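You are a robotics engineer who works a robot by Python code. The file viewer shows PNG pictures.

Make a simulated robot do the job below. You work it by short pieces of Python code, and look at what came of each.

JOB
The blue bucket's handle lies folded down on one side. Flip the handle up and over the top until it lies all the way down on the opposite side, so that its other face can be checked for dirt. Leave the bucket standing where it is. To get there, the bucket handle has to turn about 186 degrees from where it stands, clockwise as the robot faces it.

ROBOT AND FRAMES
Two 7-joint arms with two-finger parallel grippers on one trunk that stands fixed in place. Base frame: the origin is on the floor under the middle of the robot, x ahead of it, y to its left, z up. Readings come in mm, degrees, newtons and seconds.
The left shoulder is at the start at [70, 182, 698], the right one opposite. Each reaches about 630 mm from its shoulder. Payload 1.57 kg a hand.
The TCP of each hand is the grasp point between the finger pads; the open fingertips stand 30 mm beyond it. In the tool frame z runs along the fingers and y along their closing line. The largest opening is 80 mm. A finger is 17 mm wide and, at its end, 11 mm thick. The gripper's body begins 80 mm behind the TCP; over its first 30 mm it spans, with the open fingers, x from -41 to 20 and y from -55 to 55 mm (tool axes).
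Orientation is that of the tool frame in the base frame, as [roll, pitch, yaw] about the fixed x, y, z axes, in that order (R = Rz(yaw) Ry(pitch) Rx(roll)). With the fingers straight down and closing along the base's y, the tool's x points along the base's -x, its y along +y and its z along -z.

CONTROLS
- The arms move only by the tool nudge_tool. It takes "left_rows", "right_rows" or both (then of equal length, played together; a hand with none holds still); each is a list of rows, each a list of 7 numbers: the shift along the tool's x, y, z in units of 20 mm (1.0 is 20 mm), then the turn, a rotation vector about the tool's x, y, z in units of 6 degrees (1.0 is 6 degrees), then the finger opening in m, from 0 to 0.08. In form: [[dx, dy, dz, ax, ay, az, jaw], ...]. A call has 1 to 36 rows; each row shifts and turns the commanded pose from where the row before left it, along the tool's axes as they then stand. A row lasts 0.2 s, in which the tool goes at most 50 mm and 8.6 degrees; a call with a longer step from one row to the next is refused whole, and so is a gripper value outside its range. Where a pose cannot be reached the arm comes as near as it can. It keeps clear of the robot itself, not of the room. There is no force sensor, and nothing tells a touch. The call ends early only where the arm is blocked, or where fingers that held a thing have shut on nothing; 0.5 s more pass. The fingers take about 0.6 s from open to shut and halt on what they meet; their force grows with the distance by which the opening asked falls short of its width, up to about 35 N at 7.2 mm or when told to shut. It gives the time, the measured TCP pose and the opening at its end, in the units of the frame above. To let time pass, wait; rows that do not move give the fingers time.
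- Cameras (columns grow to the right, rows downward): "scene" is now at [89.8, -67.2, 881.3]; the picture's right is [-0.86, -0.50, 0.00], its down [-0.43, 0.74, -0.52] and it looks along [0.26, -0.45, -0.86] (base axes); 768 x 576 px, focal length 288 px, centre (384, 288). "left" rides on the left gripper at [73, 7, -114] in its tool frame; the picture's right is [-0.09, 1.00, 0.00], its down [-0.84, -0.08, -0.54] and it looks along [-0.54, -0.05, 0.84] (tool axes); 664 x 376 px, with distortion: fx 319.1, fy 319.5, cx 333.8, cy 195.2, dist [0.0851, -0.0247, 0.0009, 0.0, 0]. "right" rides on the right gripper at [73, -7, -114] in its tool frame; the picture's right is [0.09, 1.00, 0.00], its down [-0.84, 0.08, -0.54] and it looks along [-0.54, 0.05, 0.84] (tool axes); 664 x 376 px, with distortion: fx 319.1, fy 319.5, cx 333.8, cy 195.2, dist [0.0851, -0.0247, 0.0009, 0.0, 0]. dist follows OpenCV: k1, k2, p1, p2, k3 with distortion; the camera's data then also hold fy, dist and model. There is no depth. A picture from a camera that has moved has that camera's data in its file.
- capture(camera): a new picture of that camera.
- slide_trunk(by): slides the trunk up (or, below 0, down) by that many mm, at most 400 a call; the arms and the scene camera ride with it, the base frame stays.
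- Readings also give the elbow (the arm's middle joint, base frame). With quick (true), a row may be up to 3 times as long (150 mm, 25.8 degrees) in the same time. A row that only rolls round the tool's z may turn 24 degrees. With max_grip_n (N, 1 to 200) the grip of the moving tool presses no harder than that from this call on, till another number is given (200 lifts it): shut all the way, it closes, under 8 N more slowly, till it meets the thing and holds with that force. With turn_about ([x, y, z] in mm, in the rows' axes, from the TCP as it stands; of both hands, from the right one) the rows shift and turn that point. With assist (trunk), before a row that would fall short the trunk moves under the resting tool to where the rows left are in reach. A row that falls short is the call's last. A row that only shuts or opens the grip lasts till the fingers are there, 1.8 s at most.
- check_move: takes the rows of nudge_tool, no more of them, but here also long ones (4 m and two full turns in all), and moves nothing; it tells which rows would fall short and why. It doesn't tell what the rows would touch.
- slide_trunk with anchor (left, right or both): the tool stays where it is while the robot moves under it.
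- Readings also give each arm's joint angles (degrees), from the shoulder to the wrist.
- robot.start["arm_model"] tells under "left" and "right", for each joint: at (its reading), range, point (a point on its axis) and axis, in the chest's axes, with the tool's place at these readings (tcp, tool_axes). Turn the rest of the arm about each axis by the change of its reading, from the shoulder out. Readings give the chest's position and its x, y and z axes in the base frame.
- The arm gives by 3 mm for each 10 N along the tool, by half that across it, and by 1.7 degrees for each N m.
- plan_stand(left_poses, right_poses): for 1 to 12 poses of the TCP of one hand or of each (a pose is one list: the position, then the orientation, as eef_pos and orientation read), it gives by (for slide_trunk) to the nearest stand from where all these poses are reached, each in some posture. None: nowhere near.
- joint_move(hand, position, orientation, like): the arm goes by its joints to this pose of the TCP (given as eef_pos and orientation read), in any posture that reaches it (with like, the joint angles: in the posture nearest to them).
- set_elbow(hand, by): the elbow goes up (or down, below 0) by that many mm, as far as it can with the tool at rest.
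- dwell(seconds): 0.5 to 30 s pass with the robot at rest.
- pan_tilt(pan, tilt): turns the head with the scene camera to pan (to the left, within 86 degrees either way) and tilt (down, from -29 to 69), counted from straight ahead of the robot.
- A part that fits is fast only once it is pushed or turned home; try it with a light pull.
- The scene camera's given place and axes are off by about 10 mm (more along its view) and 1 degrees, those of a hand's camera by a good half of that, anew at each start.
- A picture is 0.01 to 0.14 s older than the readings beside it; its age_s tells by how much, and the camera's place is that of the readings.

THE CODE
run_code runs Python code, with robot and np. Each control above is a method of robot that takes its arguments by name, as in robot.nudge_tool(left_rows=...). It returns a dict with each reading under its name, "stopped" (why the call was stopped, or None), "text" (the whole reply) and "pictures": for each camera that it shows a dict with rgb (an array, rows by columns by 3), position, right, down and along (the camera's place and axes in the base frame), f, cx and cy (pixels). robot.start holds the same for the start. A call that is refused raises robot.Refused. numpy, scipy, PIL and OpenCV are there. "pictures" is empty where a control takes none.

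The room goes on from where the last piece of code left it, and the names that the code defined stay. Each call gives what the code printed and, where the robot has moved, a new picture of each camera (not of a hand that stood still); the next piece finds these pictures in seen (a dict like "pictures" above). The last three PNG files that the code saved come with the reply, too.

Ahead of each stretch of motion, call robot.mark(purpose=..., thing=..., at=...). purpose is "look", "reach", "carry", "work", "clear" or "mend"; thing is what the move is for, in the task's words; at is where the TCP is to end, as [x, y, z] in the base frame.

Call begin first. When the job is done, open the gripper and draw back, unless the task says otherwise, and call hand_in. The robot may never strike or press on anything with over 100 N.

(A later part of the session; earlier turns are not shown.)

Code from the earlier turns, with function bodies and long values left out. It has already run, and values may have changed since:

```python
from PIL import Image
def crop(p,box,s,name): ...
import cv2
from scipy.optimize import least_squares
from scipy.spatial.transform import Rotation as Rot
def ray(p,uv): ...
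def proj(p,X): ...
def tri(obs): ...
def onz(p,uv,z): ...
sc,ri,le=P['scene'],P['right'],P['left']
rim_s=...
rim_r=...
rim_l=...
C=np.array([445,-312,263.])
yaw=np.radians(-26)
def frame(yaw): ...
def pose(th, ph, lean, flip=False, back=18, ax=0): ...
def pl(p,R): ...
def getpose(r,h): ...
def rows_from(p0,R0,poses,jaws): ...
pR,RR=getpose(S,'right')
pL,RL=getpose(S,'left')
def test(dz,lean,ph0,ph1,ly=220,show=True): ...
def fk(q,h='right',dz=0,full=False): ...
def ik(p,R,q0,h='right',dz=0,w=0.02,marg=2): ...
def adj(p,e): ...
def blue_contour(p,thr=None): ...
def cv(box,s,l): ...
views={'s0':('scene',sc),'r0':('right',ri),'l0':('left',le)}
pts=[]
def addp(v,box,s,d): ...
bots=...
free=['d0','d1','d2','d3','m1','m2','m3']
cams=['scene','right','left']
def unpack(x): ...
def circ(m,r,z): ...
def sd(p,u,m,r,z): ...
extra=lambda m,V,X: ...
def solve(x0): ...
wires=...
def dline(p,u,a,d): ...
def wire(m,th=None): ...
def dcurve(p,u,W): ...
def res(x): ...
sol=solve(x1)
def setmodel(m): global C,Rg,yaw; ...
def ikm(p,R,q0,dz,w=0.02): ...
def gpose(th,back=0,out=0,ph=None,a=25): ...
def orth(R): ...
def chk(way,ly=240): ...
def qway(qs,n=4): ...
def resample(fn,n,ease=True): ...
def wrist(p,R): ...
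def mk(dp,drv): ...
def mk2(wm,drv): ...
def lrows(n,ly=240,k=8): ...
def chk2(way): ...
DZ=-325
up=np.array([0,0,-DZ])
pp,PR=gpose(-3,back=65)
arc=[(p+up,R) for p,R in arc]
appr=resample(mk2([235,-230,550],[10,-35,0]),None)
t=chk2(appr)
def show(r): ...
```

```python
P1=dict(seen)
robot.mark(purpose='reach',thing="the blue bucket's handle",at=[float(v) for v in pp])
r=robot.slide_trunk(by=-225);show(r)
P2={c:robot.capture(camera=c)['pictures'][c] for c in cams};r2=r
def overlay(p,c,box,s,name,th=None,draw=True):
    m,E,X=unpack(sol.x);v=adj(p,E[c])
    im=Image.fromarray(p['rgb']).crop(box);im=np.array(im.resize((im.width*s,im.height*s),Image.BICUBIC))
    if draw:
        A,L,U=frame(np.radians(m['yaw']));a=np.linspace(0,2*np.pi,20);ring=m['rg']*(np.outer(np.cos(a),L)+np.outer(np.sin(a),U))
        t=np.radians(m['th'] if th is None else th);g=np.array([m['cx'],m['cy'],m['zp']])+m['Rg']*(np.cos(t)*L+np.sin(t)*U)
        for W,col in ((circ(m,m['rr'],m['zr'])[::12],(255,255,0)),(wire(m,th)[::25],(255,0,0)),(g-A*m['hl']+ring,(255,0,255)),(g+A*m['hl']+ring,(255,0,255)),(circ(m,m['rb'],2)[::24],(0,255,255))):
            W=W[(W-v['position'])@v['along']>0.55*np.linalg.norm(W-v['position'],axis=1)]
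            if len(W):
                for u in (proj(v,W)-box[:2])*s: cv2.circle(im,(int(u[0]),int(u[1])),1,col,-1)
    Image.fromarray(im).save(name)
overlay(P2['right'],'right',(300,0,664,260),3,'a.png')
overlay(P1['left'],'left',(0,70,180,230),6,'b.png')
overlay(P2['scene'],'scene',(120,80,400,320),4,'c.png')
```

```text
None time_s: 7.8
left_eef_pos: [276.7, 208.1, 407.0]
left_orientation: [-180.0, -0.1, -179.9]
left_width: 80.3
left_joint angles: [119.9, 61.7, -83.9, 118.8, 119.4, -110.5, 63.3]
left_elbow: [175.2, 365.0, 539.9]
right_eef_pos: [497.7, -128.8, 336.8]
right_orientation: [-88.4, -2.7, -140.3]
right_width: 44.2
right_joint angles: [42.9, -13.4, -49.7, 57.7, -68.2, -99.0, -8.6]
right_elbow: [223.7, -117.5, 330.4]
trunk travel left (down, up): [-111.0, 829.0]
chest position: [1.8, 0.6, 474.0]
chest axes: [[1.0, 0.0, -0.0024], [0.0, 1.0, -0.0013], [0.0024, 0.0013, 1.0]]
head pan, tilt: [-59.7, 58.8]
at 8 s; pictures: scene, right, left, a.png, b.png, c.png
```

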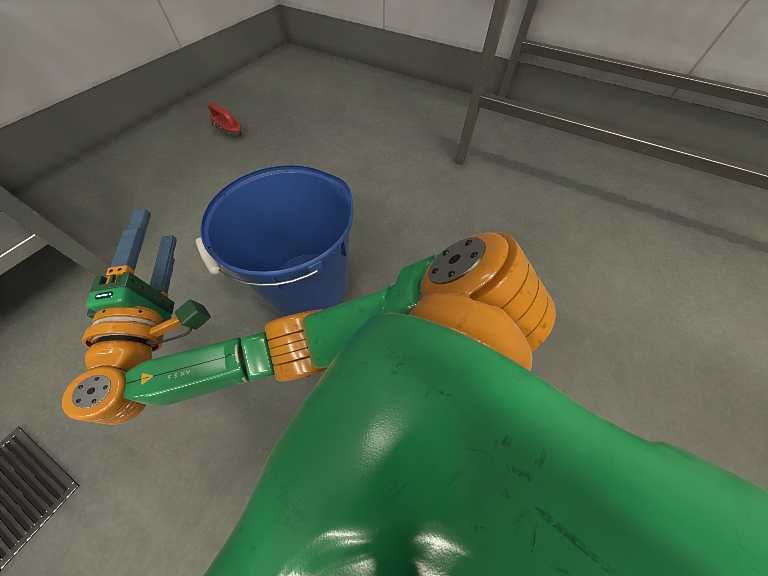

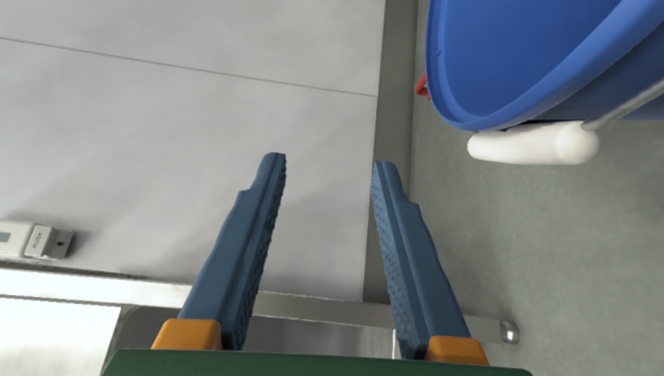

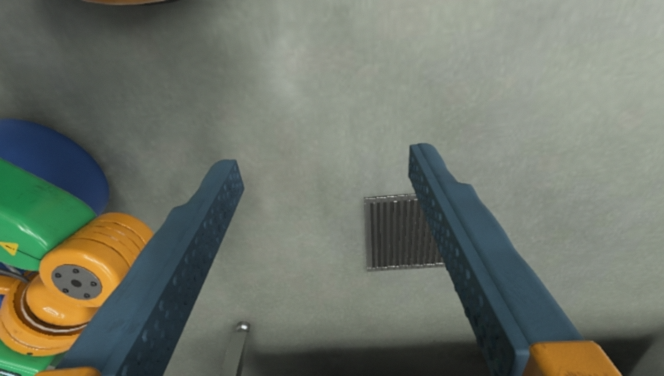

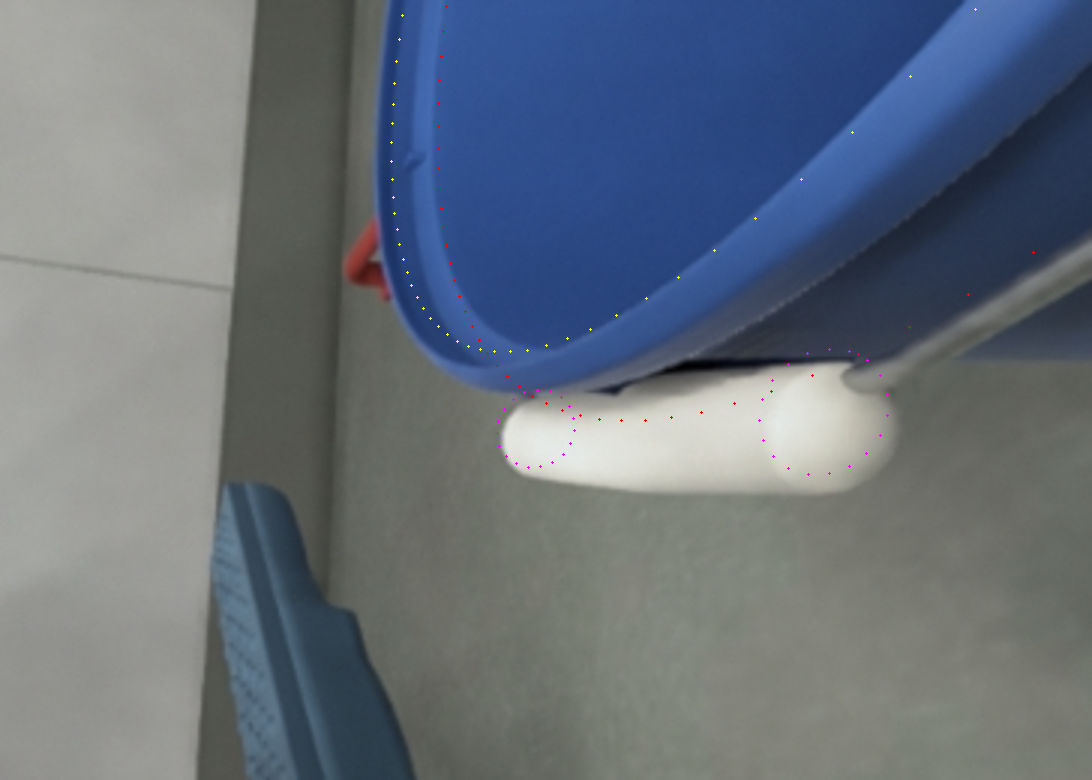

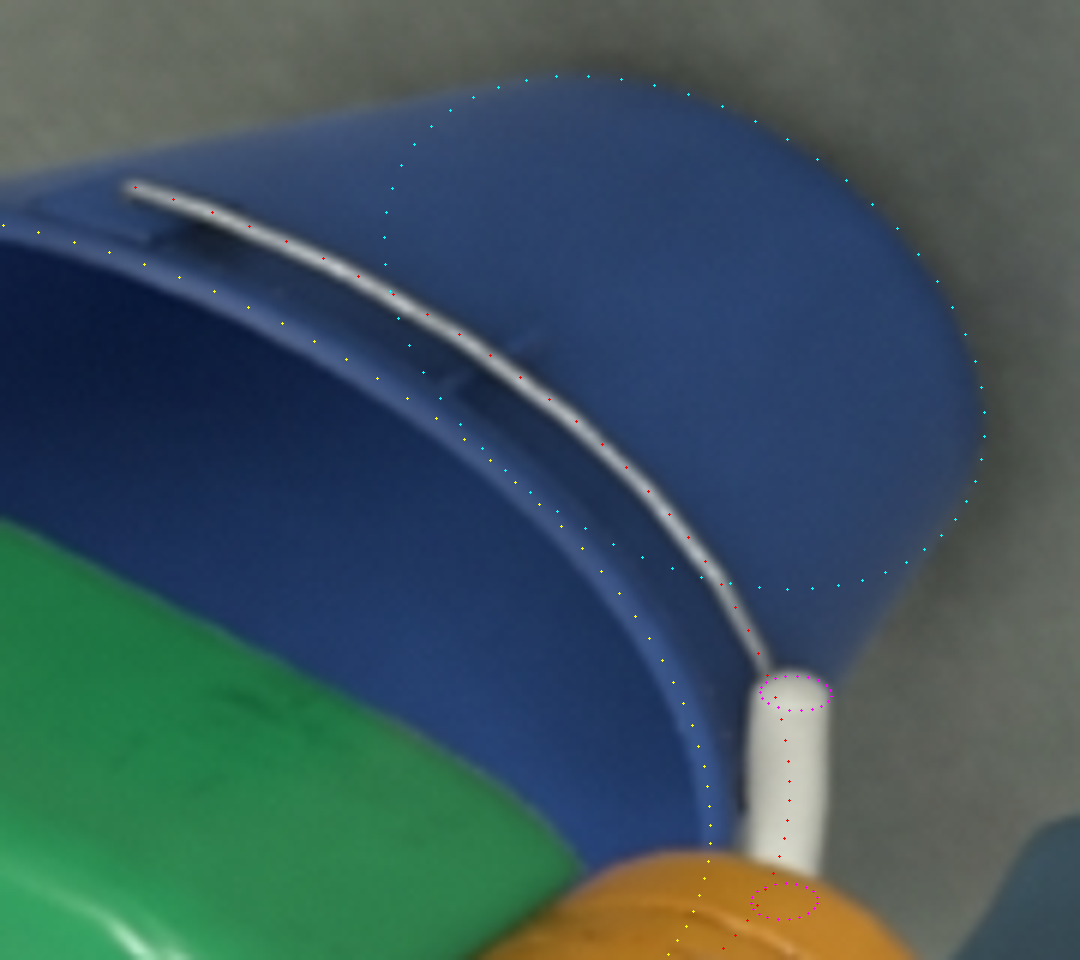

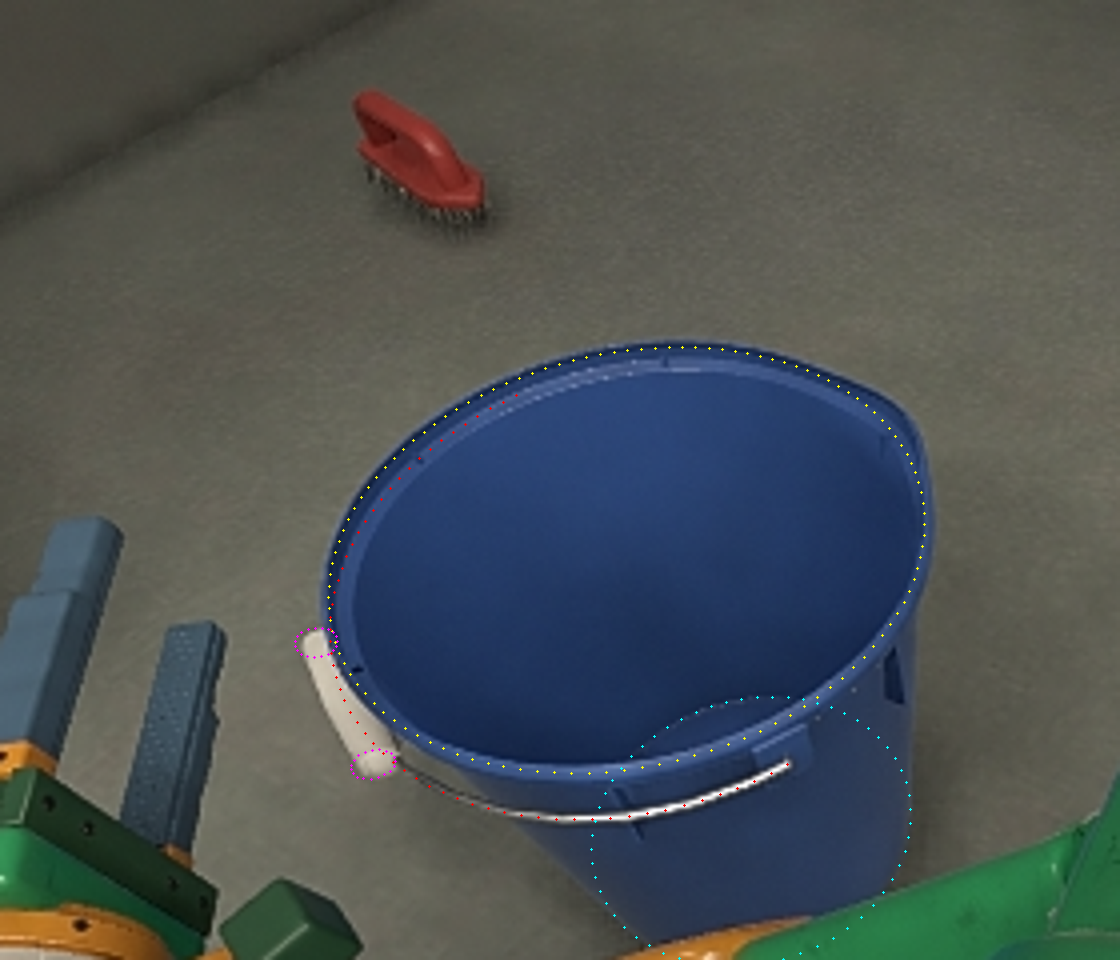

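```python
r=robot.slide_trunk(by=-100);show(r)
P3={c:robot.capture(camera=c)['pictures'][c] for c in cams};r3=r
overlay(P3['right'],'right',(220,0,460,220),5,'a.png',draw=False)
overlay(P2['right'],'right',(410,0,664,180),5,'b.png',draw=False)
overlay(P3['scene'],'scene',(110,110,370,300),5,'c.png',draw=False)
```

```text
None time_s: 9.6
left_eef_pos: [277.5, 207.7, 307.6]
left_orientation: [-180.0, -0.1, -179.9]
left_width: 80.3
left_joint angles: [120.0, 61.6, -84.0, 118.7, 119.5, -110.6, 63.3]
left_elbow: [175.9, 364.4, 438.8]
right_eef_pos: [497.3, -128.7, 235.3]
right_orientation: [-88.4, -2.7, -140.3]
right_width: 44.2
right_joint angles: [42.9, -13.5, -49.7, 57.7, -68.2, -99.0, -8.6]
right_elbow: [223.9, -114.5, 231.5]
trunk travel left (down, up): [-11.0, 929.0]
chest position: [0.6, -0.1, 373.4]
chest axes: [[1.0, 0.0, -0.0024], [0.0, 1.0, -0.0012], [0.0024, 0.0012, 1.0]]
head pan, tilt: [-59.7, 58.8]
at 10 s; pictures: scene, right, left, a.png, b.png, c.png
```

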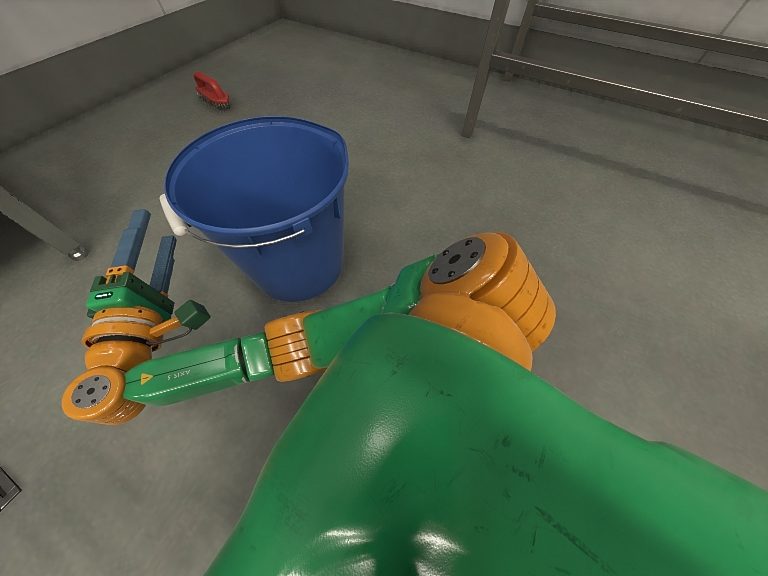

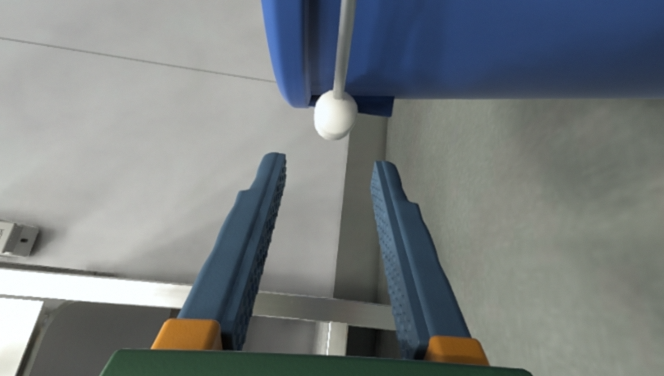

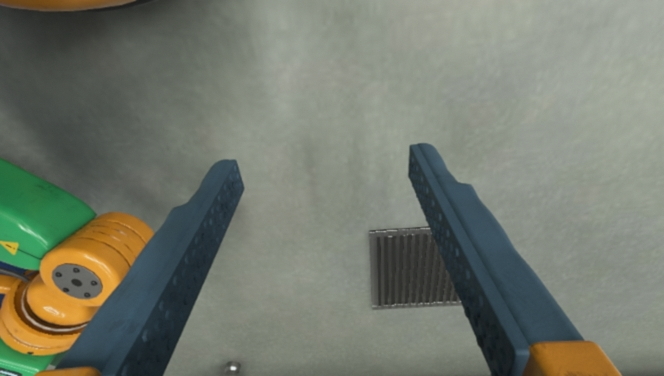

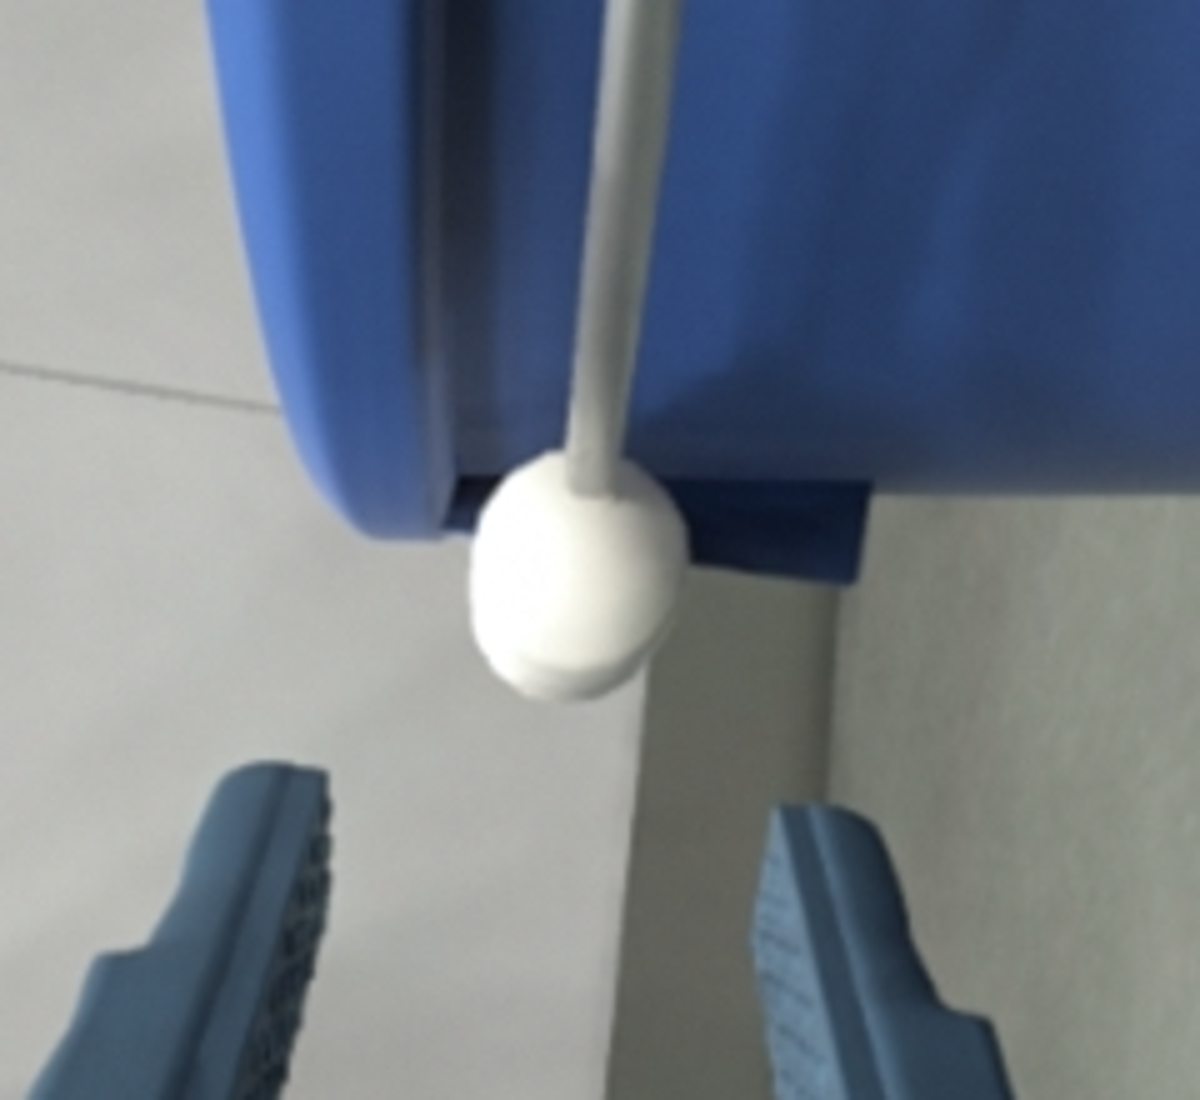

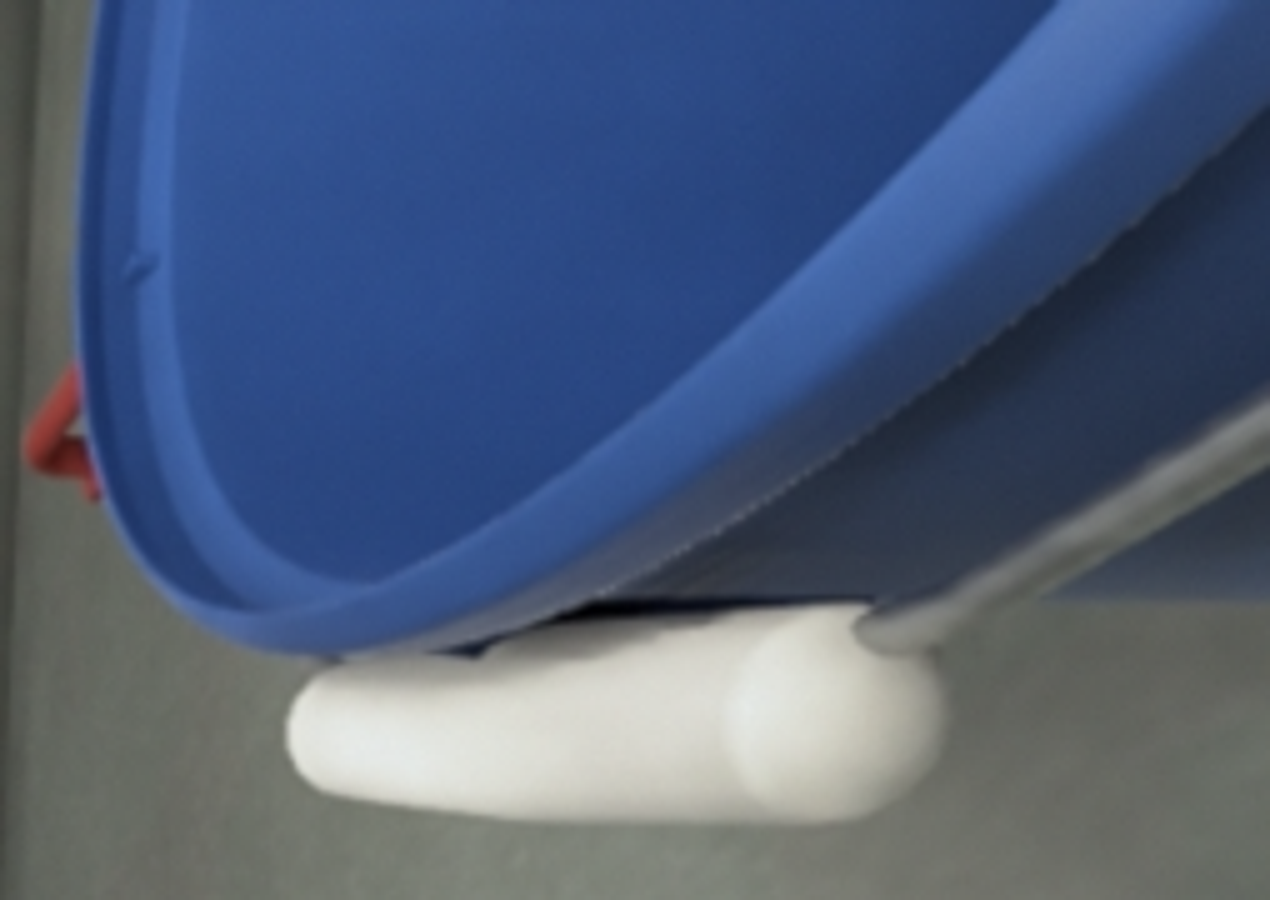

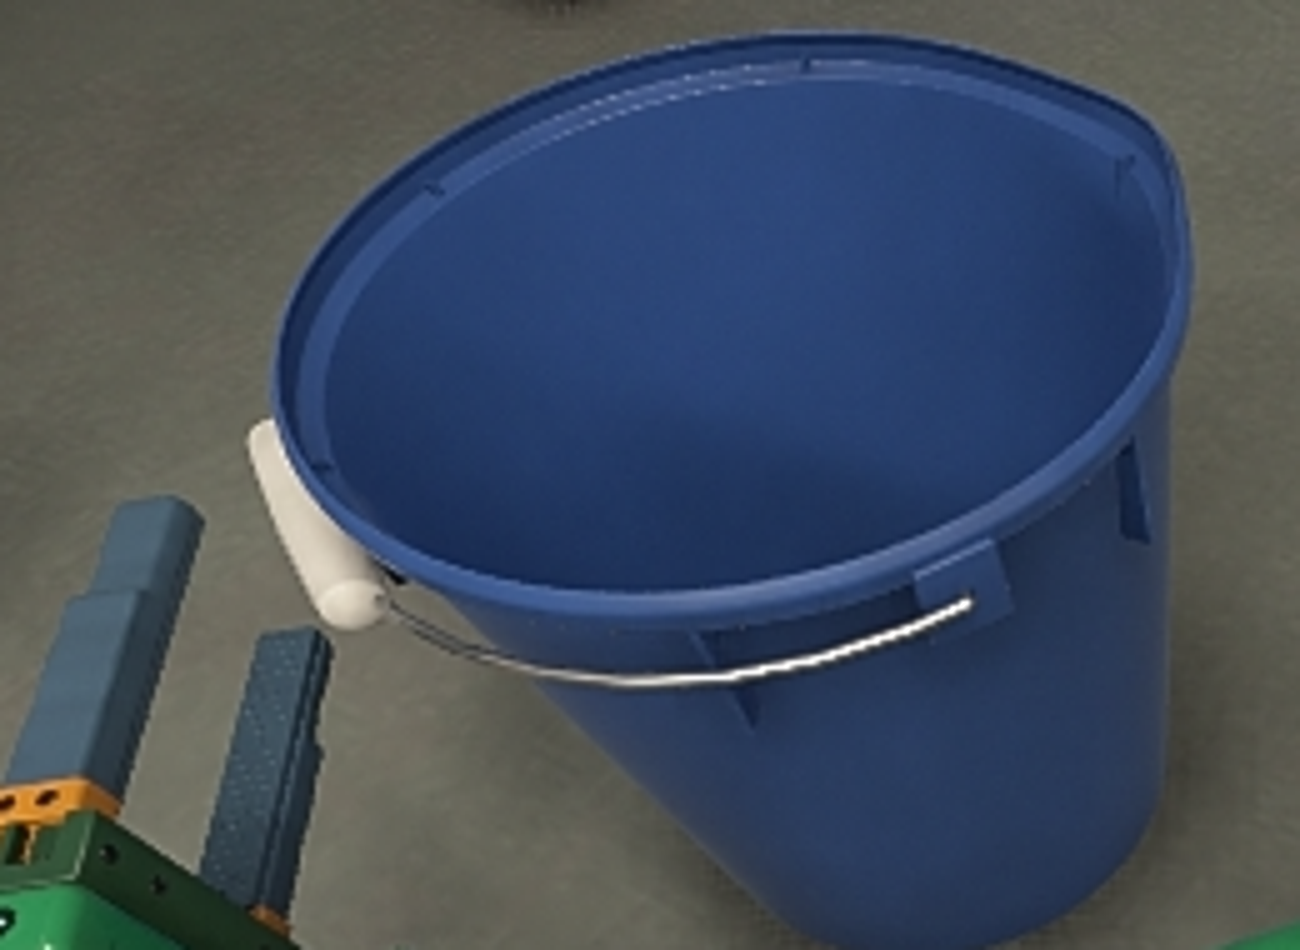

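```python
views.update(r2=('right',P2['right']),r3=('right',P3['right']),s2=('scene',P2['scene']),s3=('scene',P3['scene']),l1=('left',P1['left']))
pts=[t for t in pts if t[1]!='gf']
addp('r3',(220,0),5,dict(gn=(580,560)))
addp('r2',(410,0),5,dict(gn=(835,713),m3=(140,268)))
addp('s3',(110,110),5,dict(gn=(352,604),piv=(968,604),m3=(433,187),m2=(806,65),m1=(1126,163)))
addp('s2',(120,80),4,dict(gn=(376,765),piv=(788,764),m3=(419,460),m2=(665,362),m1=(885,440)))
addp('l1',(0,70),6,dict(piv=(130,187),gn=(791,691)))
rims={'s0':rim_s[:7],'r0':rim_r[6:],'l0':rim_l[7:],
'r3':cv((220,0),5,[(208,5),(236,200),(280,400),(330,505),(375,538)]),
'r2':cv((410,0),5,[(94,20),(76,250),(85,420),(140,565),(220,635),(300,656)]),
's3':cv((110,110),5,[(272,370),(310,265),(400,175),(520,100),(680,45),(840,29),(980,48)])}
bots['l1']=cv((0,70),6,[(570,72),(690,92),(820,160),(940,283),(985,420),(962,510)])
bots['s3']=cv((110,110),5,[(1165,790),(1135,865),(1060,920)])
wires['l1']=cv((0,70),6,[(250,227),(393,294),(520,379),(628,468),(706,560),(748,630)])
wires['s3']=cv((110,110),5,[(880,640),(780,668),(640,682),(520,668),(430,632)])
wires['r3']=cv((220,0),5,[(642,10),(620,220),(597,440)])
wires['r2']=cv((410,0),5,[(1260,432),(1100,525),(960,608)])
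gsil={'r2':cv((410,0),5,[(286,730),(295,690),(297,772),(325,793),(400,805),(500,817),(620,822),(720,823),(820,823),(900,795),(945,715),(800,604),(720,613)]),
'r3':cv((220,0),5,[(470,580),(485,660),(520,692),(565,702),(620,685),(665,630),(690,550),(660,478),(530,458),(485,510)]),
's3':cv((110,110),5,[(248,440),(256,423),(268,500),(292,560),(322,615),(350,631)]),
'l0':cv((235,140),12,[(435,470),(400,600),(360,730),(328,835),(320,450),(270,878),(385,380)]),
'l1':cv((0,70),6,[(831,710),(829,800),(822,865),(749,720),(747,800)]),
's0':cv((235,285),10,[(105,190),(150,280),(205,375),(100,140)])}
p3,R3=getpose(r3,'right')
tips=[('r3',cv((220,0),5,[(328,772)])[0],[8.5,-22.1,30]),('r3',cv((220,0),5,[(777,806)])[0],[8.5,22.1,30]),('r3',cv((220,0),5,[(752,935)])[0],[-8.5,22.1,30]),
('s3',cv((110,110),5,[(316,627)])[0],[8.5,22.1,30]),('s3',cv((110,110),5,[(260,634)])[0],[-8.5,22.1,30])]
print([(proj(views[v][1],p3+R3@np.array(t))[0]-u).round(1) for v,u,t in tips], R3.T@(P3['right']['position']-p3))
names=['cx','cy','zr','rr','yaw','zp','wp','Rg','th','hl','rb','Hw','rg','rm']
vk=list(views);nb=len(names)+18+3*len(free)
x2=np.r_[sol.x[:13],9.6,sol.x[13:],np.zeros(6*len(vk))]
def dgrip(p,u,g,A,m):
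    o,v=ray(p,u);a=np.linspace(-1,1,81);c=g+np.outer(a*m['hl'],A)
    t=((c-o)@A)/(v@A);D=o+np.outer(t,v)-c;n=np.linalg.norm(D,axis=1);d=n-(m['rm']-(m['rm']-m['rg'])*a*a);i=d.argmin()
    e=D[i]/n[i];return d[i]*abs(v@A)/np.hypot(v@A,v@e),t[i]
def res(x):
    m,E,X=unpack(x);N=x[nb:].reshape(-1,6);V={k:adj(views[k][1],E[views[k][0]]+N[i]) for i,k in enumerate(vk)};r=[]
    r+=list((N/np.array([.6,.6,.6,.08,.08,.08])).ravel())
    for v,n,u in pts: r+=list((proj(V[v],X[n])[0]-u)/0.7)
    for v,u,t in tips: r+=list((proj(V[v],p3+R3@np.array(t))[0]-u)/1.2)
    for v,l in rims.items():
        for u in l: d,t=sd(V[v],u,m,m['rr'],m['zr']);r.append((abs(d)-3.5)/np.hypot(.5,t/V[v]['f']*0.6))
    for v,l in bots.items():
        for u in l: d,t=sd(V[v],u,m,m['rb'],3);r.append(d/t*V[v]['f']/1.0)
    W=wire(m);A=frame(np.radians(m['yaw']))[0]
    for v,l in wires.items():
        for u in l: d,t=dcurve(V[v],u,W[:750]);r.append(d/np.hypot(.6,t/V[v]['f']*0.6))
    for v,l in gsil.items():
        for u in l: d,t=dgrip(V[v],u,X['g'],A,m);r.append(d/np.hypot(.2,t/V[v]['f']*0.6))
    for c in cams:
        k=1 if c=='scene' else .55
        r+=list(E[c][:3]/np.array([5,5,9])/k)+list(E[c][3:]/.6/k)
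    for k in free[:4]: r.append((X[k][2]-2)/2)
    return np.array(r)
sol=solve(x2)
overlay(P3['right'],'right',(220,0,460,220),4,'a.png')
overlay(P2['right'],'right',(410,0,664,180),4,'b.png')
overlay(P3['scene'],'scene',(110,110,370,300),4,'c.png')
```

```text
[array([ 2. , -9.6]), array([ 2.5, -8.8]), array([ 2. , -4.8]), array([4.9, 4.4]), array([4.8, 4.7])] [  73.87436312   -5.89210233 -113.41530586]
{'cx': (452.5, 1.7), 'cy': (-310.1, 0.8), 'zr': (261.5, 0.8), 'rr': (135.1, 0.8), 'yaw': (-25.4, 0.2), 'zp': (247.3, 1.4), 'wp': (146.4, 1.0), 'Rg': (144.3, 0.7), 'th': (-3.8, 0.5), 'hl': (40.6, 0.5), 'rb': (104.1, 1.0), 'Hw': (144.8, 0.9), 'rg': (9.0, 0.2), 'rm': (10.2, 0.2)}
{'scene': array([ 2.16,  5.15,  1.28, -0.07,  0.46, -0.11]), 'right': array([ 1.59, -3.81, -5.76, -0.16, -0.18,  0.04]), 'left': array([-0.12, -1.71,  6.26, -0.25,  0.7 , -0.1 ])}
{'d0': array([548.1, 248.4,   2.2]), 'd1': array([546.6, 450.9,   2.2]), 'd2': array([746.9, 452.3,   2.3]), 'd3': array([748.3, 251.2,   1.9]), 'm1': array([ 391.3, -426.6,  257.6]), 'm2': array([ 528. , -419.1,  255. ]), 'm3': array([ 583.9, -297.9,  255.3]), 'piv': array([ 320.2, -247.4,  247.3]), 'piv2': array([ 584.8, -372.8,  247.3]), 'gn': array([ 477.4, -162.6,  237.7]), 'gf': array([ 550.9, -197.4,  237.7]), 'g': array([ 514.1, -180. ,  237.7])}
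0.49114864817034837 2.129021395419507
at 10 s; pictures: a.png, b.png, c.png
```

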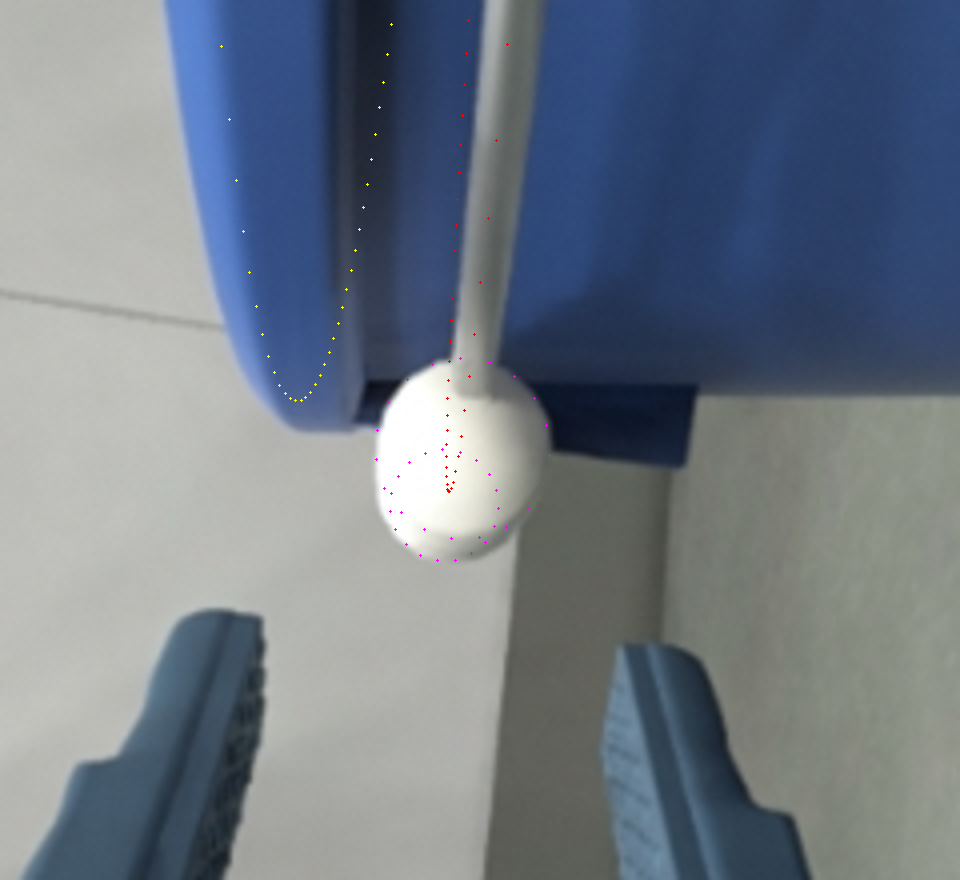

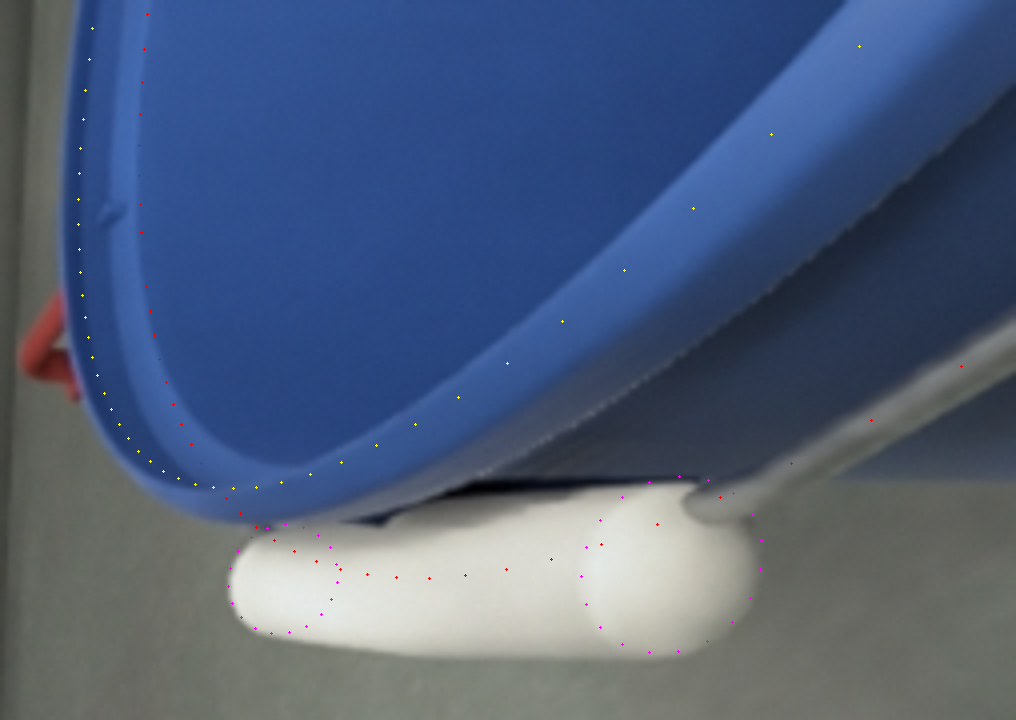

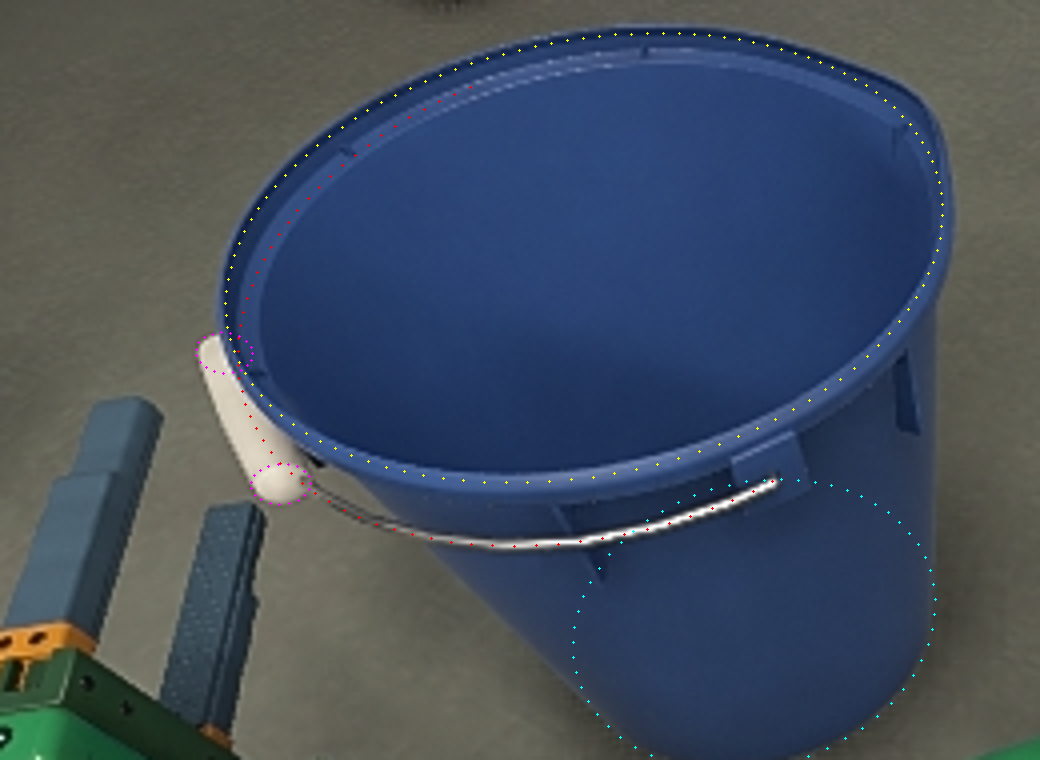

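```python
m,E,X=unpack(sol.x);setmodel(m);TH0=m['th']
def cambox(hp):
    B=np.stack([hp['right'],hp['down'],hp['along']],1)
    return np.array([hp['position']+B@np.array([x+9,y,z]) for x in(-21,21) for y in(-21,21) for z in(-20,4)])
def drawbox(sp,hp,box,s,name):
    im=Image.fromarray(sp['rgb']).crop(box);im=np.array(im.resize((im.width*s,im.height*s),Image.BICUBIC))
    u=((proj(adj(sp,E['scene']),cambox(hp))-box[:2])*s).astype(int)
    for i in range(8):
        for k in (1,2,4):
            if not i&k:cv2.line(im,tuple(map(int,u[i])),tuple(map(int,u[i|k])),(255,255,0),1)
    Image.fromarray(im).save(name)
drawbox(P3['scene'],P3['right'],(140,280,230,360),9,'a.png');drawbox(sc,ri,(400,110,490,190),9,'b.png')
gp,GR=gpose(TH0,back=-2,a=24)
A,L,U=frame(yaw)
cb=(cambox(P3['right'])-p3)@R3@GR.T+gp-C
print(np.c_[cb@A,cb@L,cb@U,np.hypot(cb@A,cb@L)].round())
print(pl(gp,GR),R3.T@(gp-p3))
ps=[(gp,GR)]+[gpose(t,back=-2,a=24) for t in np.linspace(TH0,183,32)[1:]]+[gpose(183,back=40,out=25,a=24)]
print(robot.check_move(right_rows=rows_from(p3,R3,ps,0.03))['text'])
```

```text
[[-129.  115.   13.  173.]
 [-105.  118.   11.  158.]
 [-135.  156.    7.  206.]
 [-111.  159.    6.  194.]
 [-131.  108.  -29.  170.]
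 [-107.  112.  -30.  155.]
 [-137.  150.  -35.  203.]
 [-113.  153.  -36.  190.]]
[537.8932727058158, -179.4742148415841, 236.99354221173158, -88.39193128955068, -3.4439082405182364, -140.40219561770985] [ 1.27893251  0.18030234 65.01564881]
every row is in reach
at 10 s; pictures: scene, a.png, b.png
```

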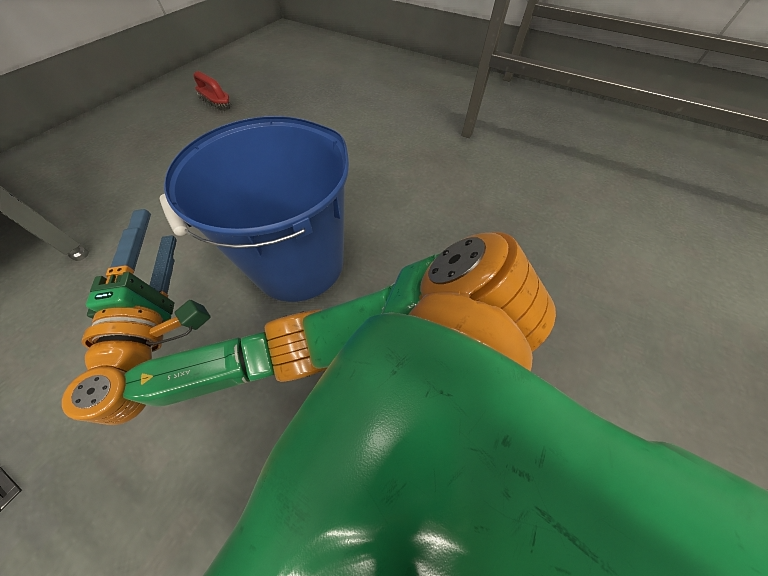

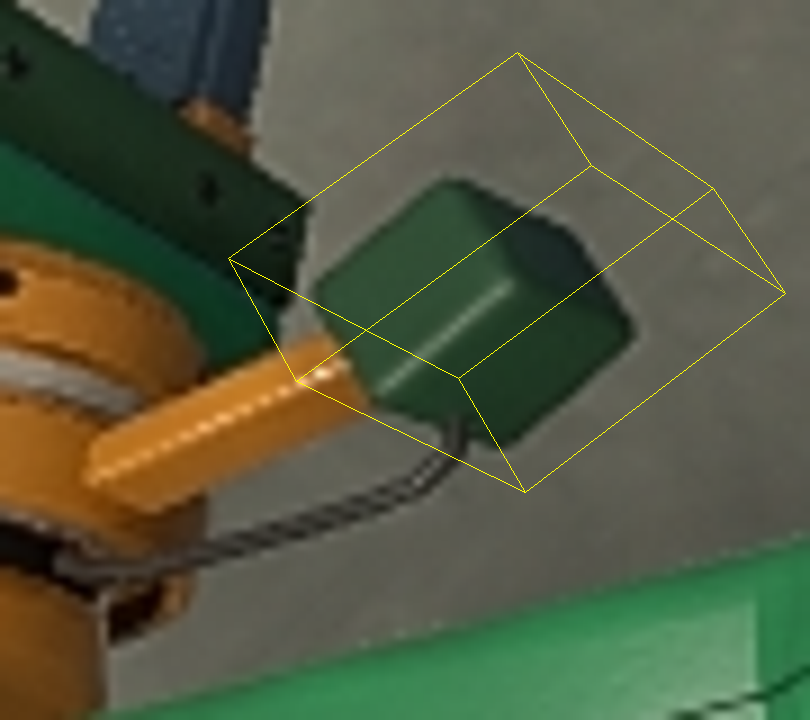

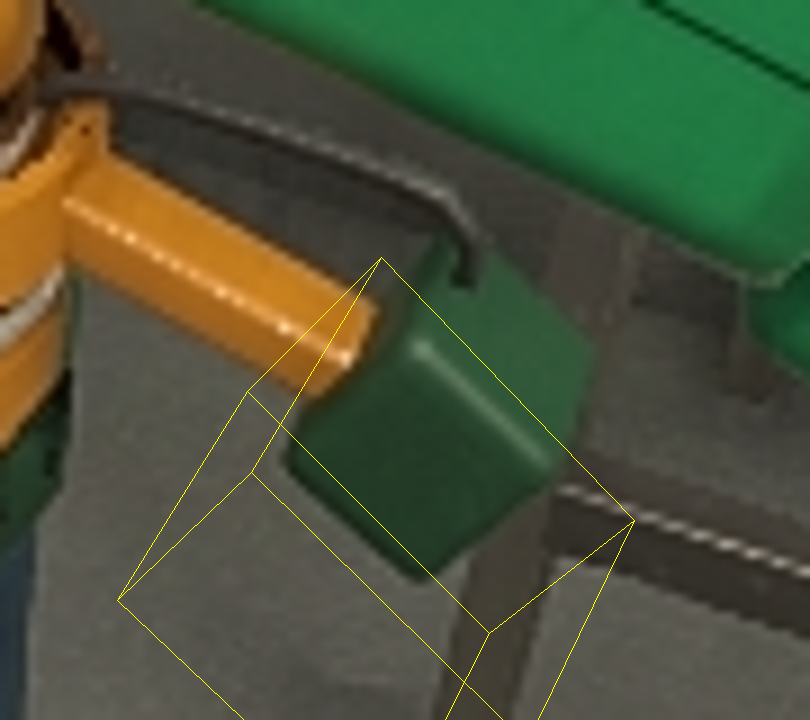

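```python
def lin(a,b,fr):
    rv=Rot.from_matrix(a[1].T@b[1]).as_rotvec()
    return [(a[0]+(b[0]-a[0])*f,a[1]@Rot.from_rotvec(rv*f).as_matrix()) for f in fr]
robot.mark(purpose='reach',thing="the blue bucket's handle",at=[float(v) for v in gp])
r=robot.nudge_tool(right_rows=rows_from(p3,R3,lin((p3,R3),(gp,GR),[.12,.35,.6,.8,.94,1]),0.034));show(r)
r4=r;P4={c:robot.capture(camera=c)['pictures'][c] for c in ('scene','right')}
p4,R4=getpose(r,'right');print(R4.T@(gp-p4))
overlay(P4['right'],'right',(200,40,460,290),4,'a.png')
overlay(P4['scene'],'scene',(110,110,370,320),4,'b.png')
```

```text
None time_s: 11.9
left_eef_pos: [277.6, 207.7, 307.1]
left_orientation: [179.9, -0.1, -179.9]
left_width: 80.3
left_joint angles: [119.9, 61.7, -84.0, 118.8, 119.4, -110.5, 63.3]
left_elbow: [175.9, 364.4, 438.8]
right_eef_pos: [536.9, -178.8, 236.6]
right_orientation: [-88.6, -3.3, -140.2]
right_width: 33.9
right_joint angles: [47.8, -7.4, -44.9, 52.7, -63.9, -89.6, -6.6]
right_elbow: [239.2, -140.4, 240.9]
right joints allow a turn about the tool's z of: [180.0, -200.0]
trunk travel left (down, up): [-11.0, 929.0]
chest position: [0.7, -0.2, 373.5]
chest axes: [[1.0, 0.0, -0.0026], [0.0, 1.0, -0.001], [0.0026, 0.001, 1.0]]
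head pan, tilt: [-59.7, 58.8]
[-0.30833996 -0.38366201  1.16351267]
at 12 s; pictures: scene, right, a.png, b.png
```

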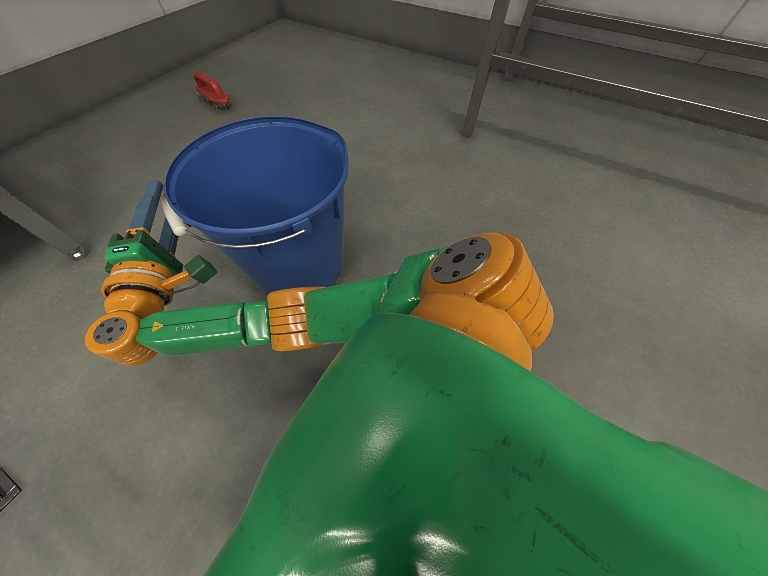

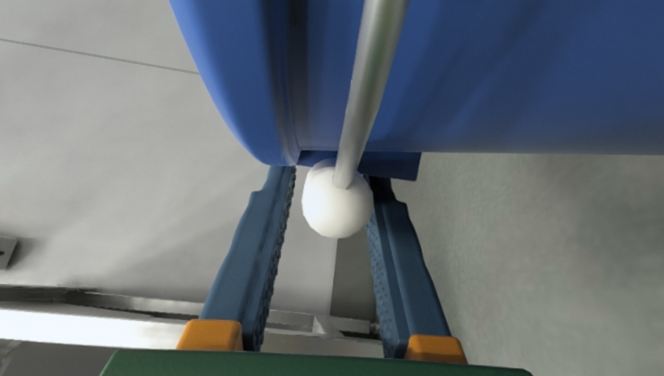

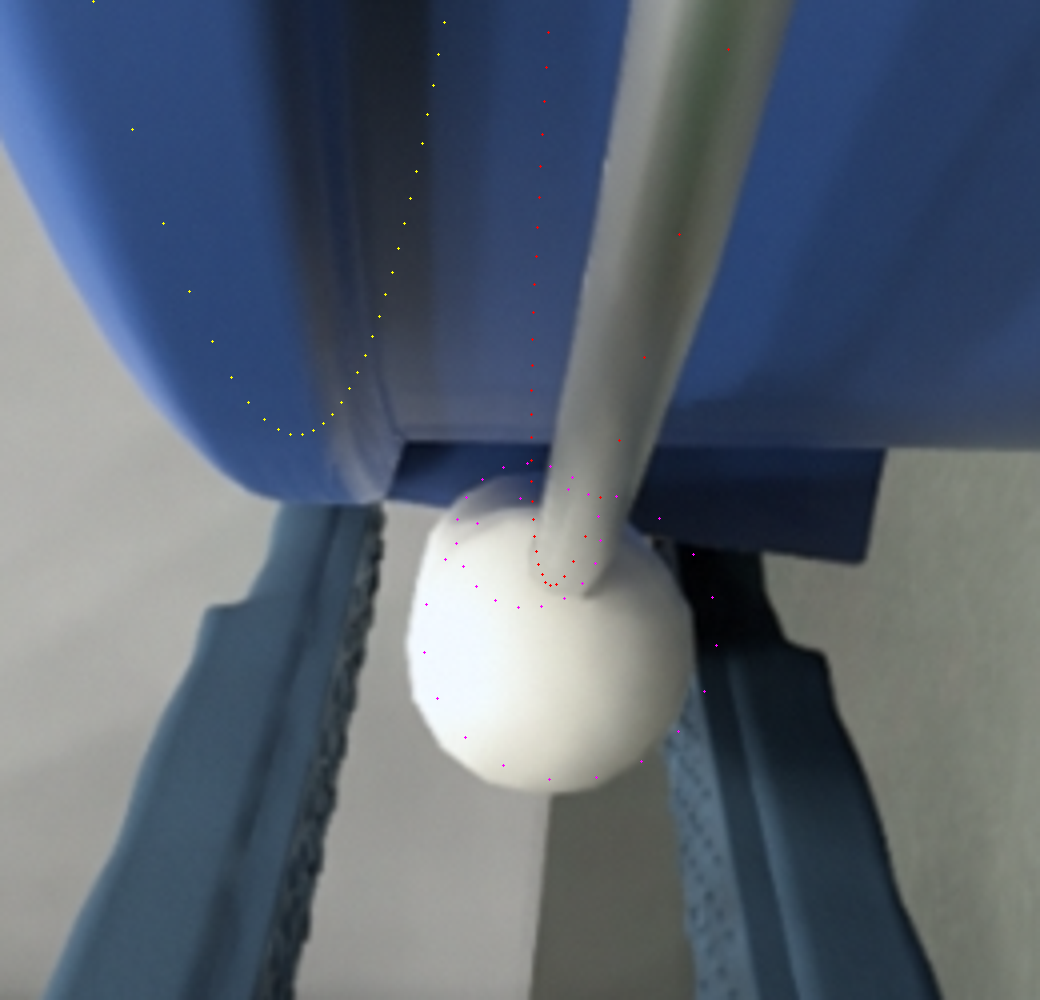

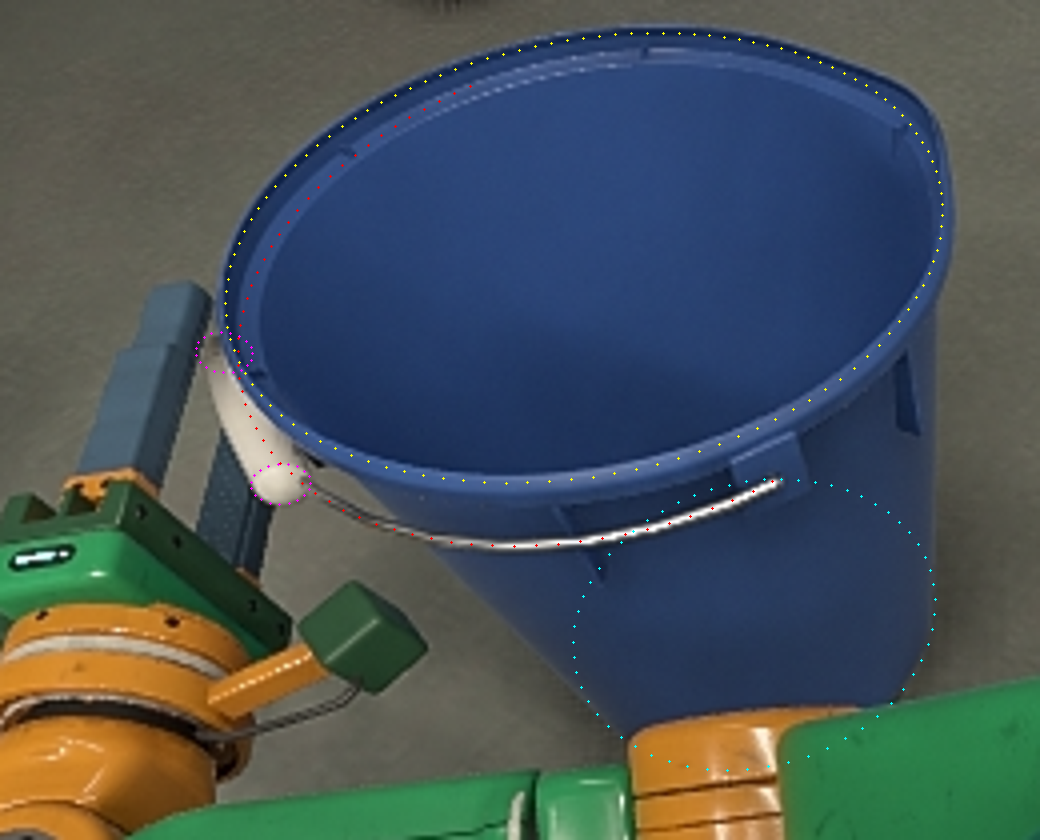

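```python
r=robot.nudge_tool(right_rows=[[0,0,0,0,0,0,0.0]],max_grip_n=14);show(r)
r5=r;P5={c:robot.capture(camera=c)['pictures'][c] for c in ('scene','right')}
overlay(P5['right'],'right',(200,40,460,290),4,'a.png')
overlay(P5['scene'],'scene',(110,110,370,320),4,'b.png')
```

```text
None time_s: 13.1
left_eef_pos: [277.5, 207.8, 307.1]
left_orientation: [179.9, -0.1, -179.9]
left_width: 80.3
left_joint angles: [119.9, 61.7, -84.0, 118.8, 119.4, -110.5, 63.3]
left_elbow: [175.9, 364.4, 438.8]
right_eef_pos: [537.1, -179.0, 236.2]
right_orientation: [-88.6, -3.6, -140.2]
right_width: 18.3
right_joint angles: [47.7, -7.3, -44.9, 52.7, -63.9, -89.6, -6.9]
right_elbow: [240.1, -138.0, 240.0]
right joints allow a turn about the tool's z of: [180.0, -200.0]
trunk travel left (down, up): [-11.0, 929.0]
chest position: [0.7, -0.2, 373.5]
chest axes: [[1.0, 0.0002, -0.0027], [-0.0002, 1.0, -0.0011], [0.0027, 0.0011, 1.0]]
head pan, tilt: [-59.7, 58.8]
at 13 s; pictures: scene, right, a.png, b.png
```

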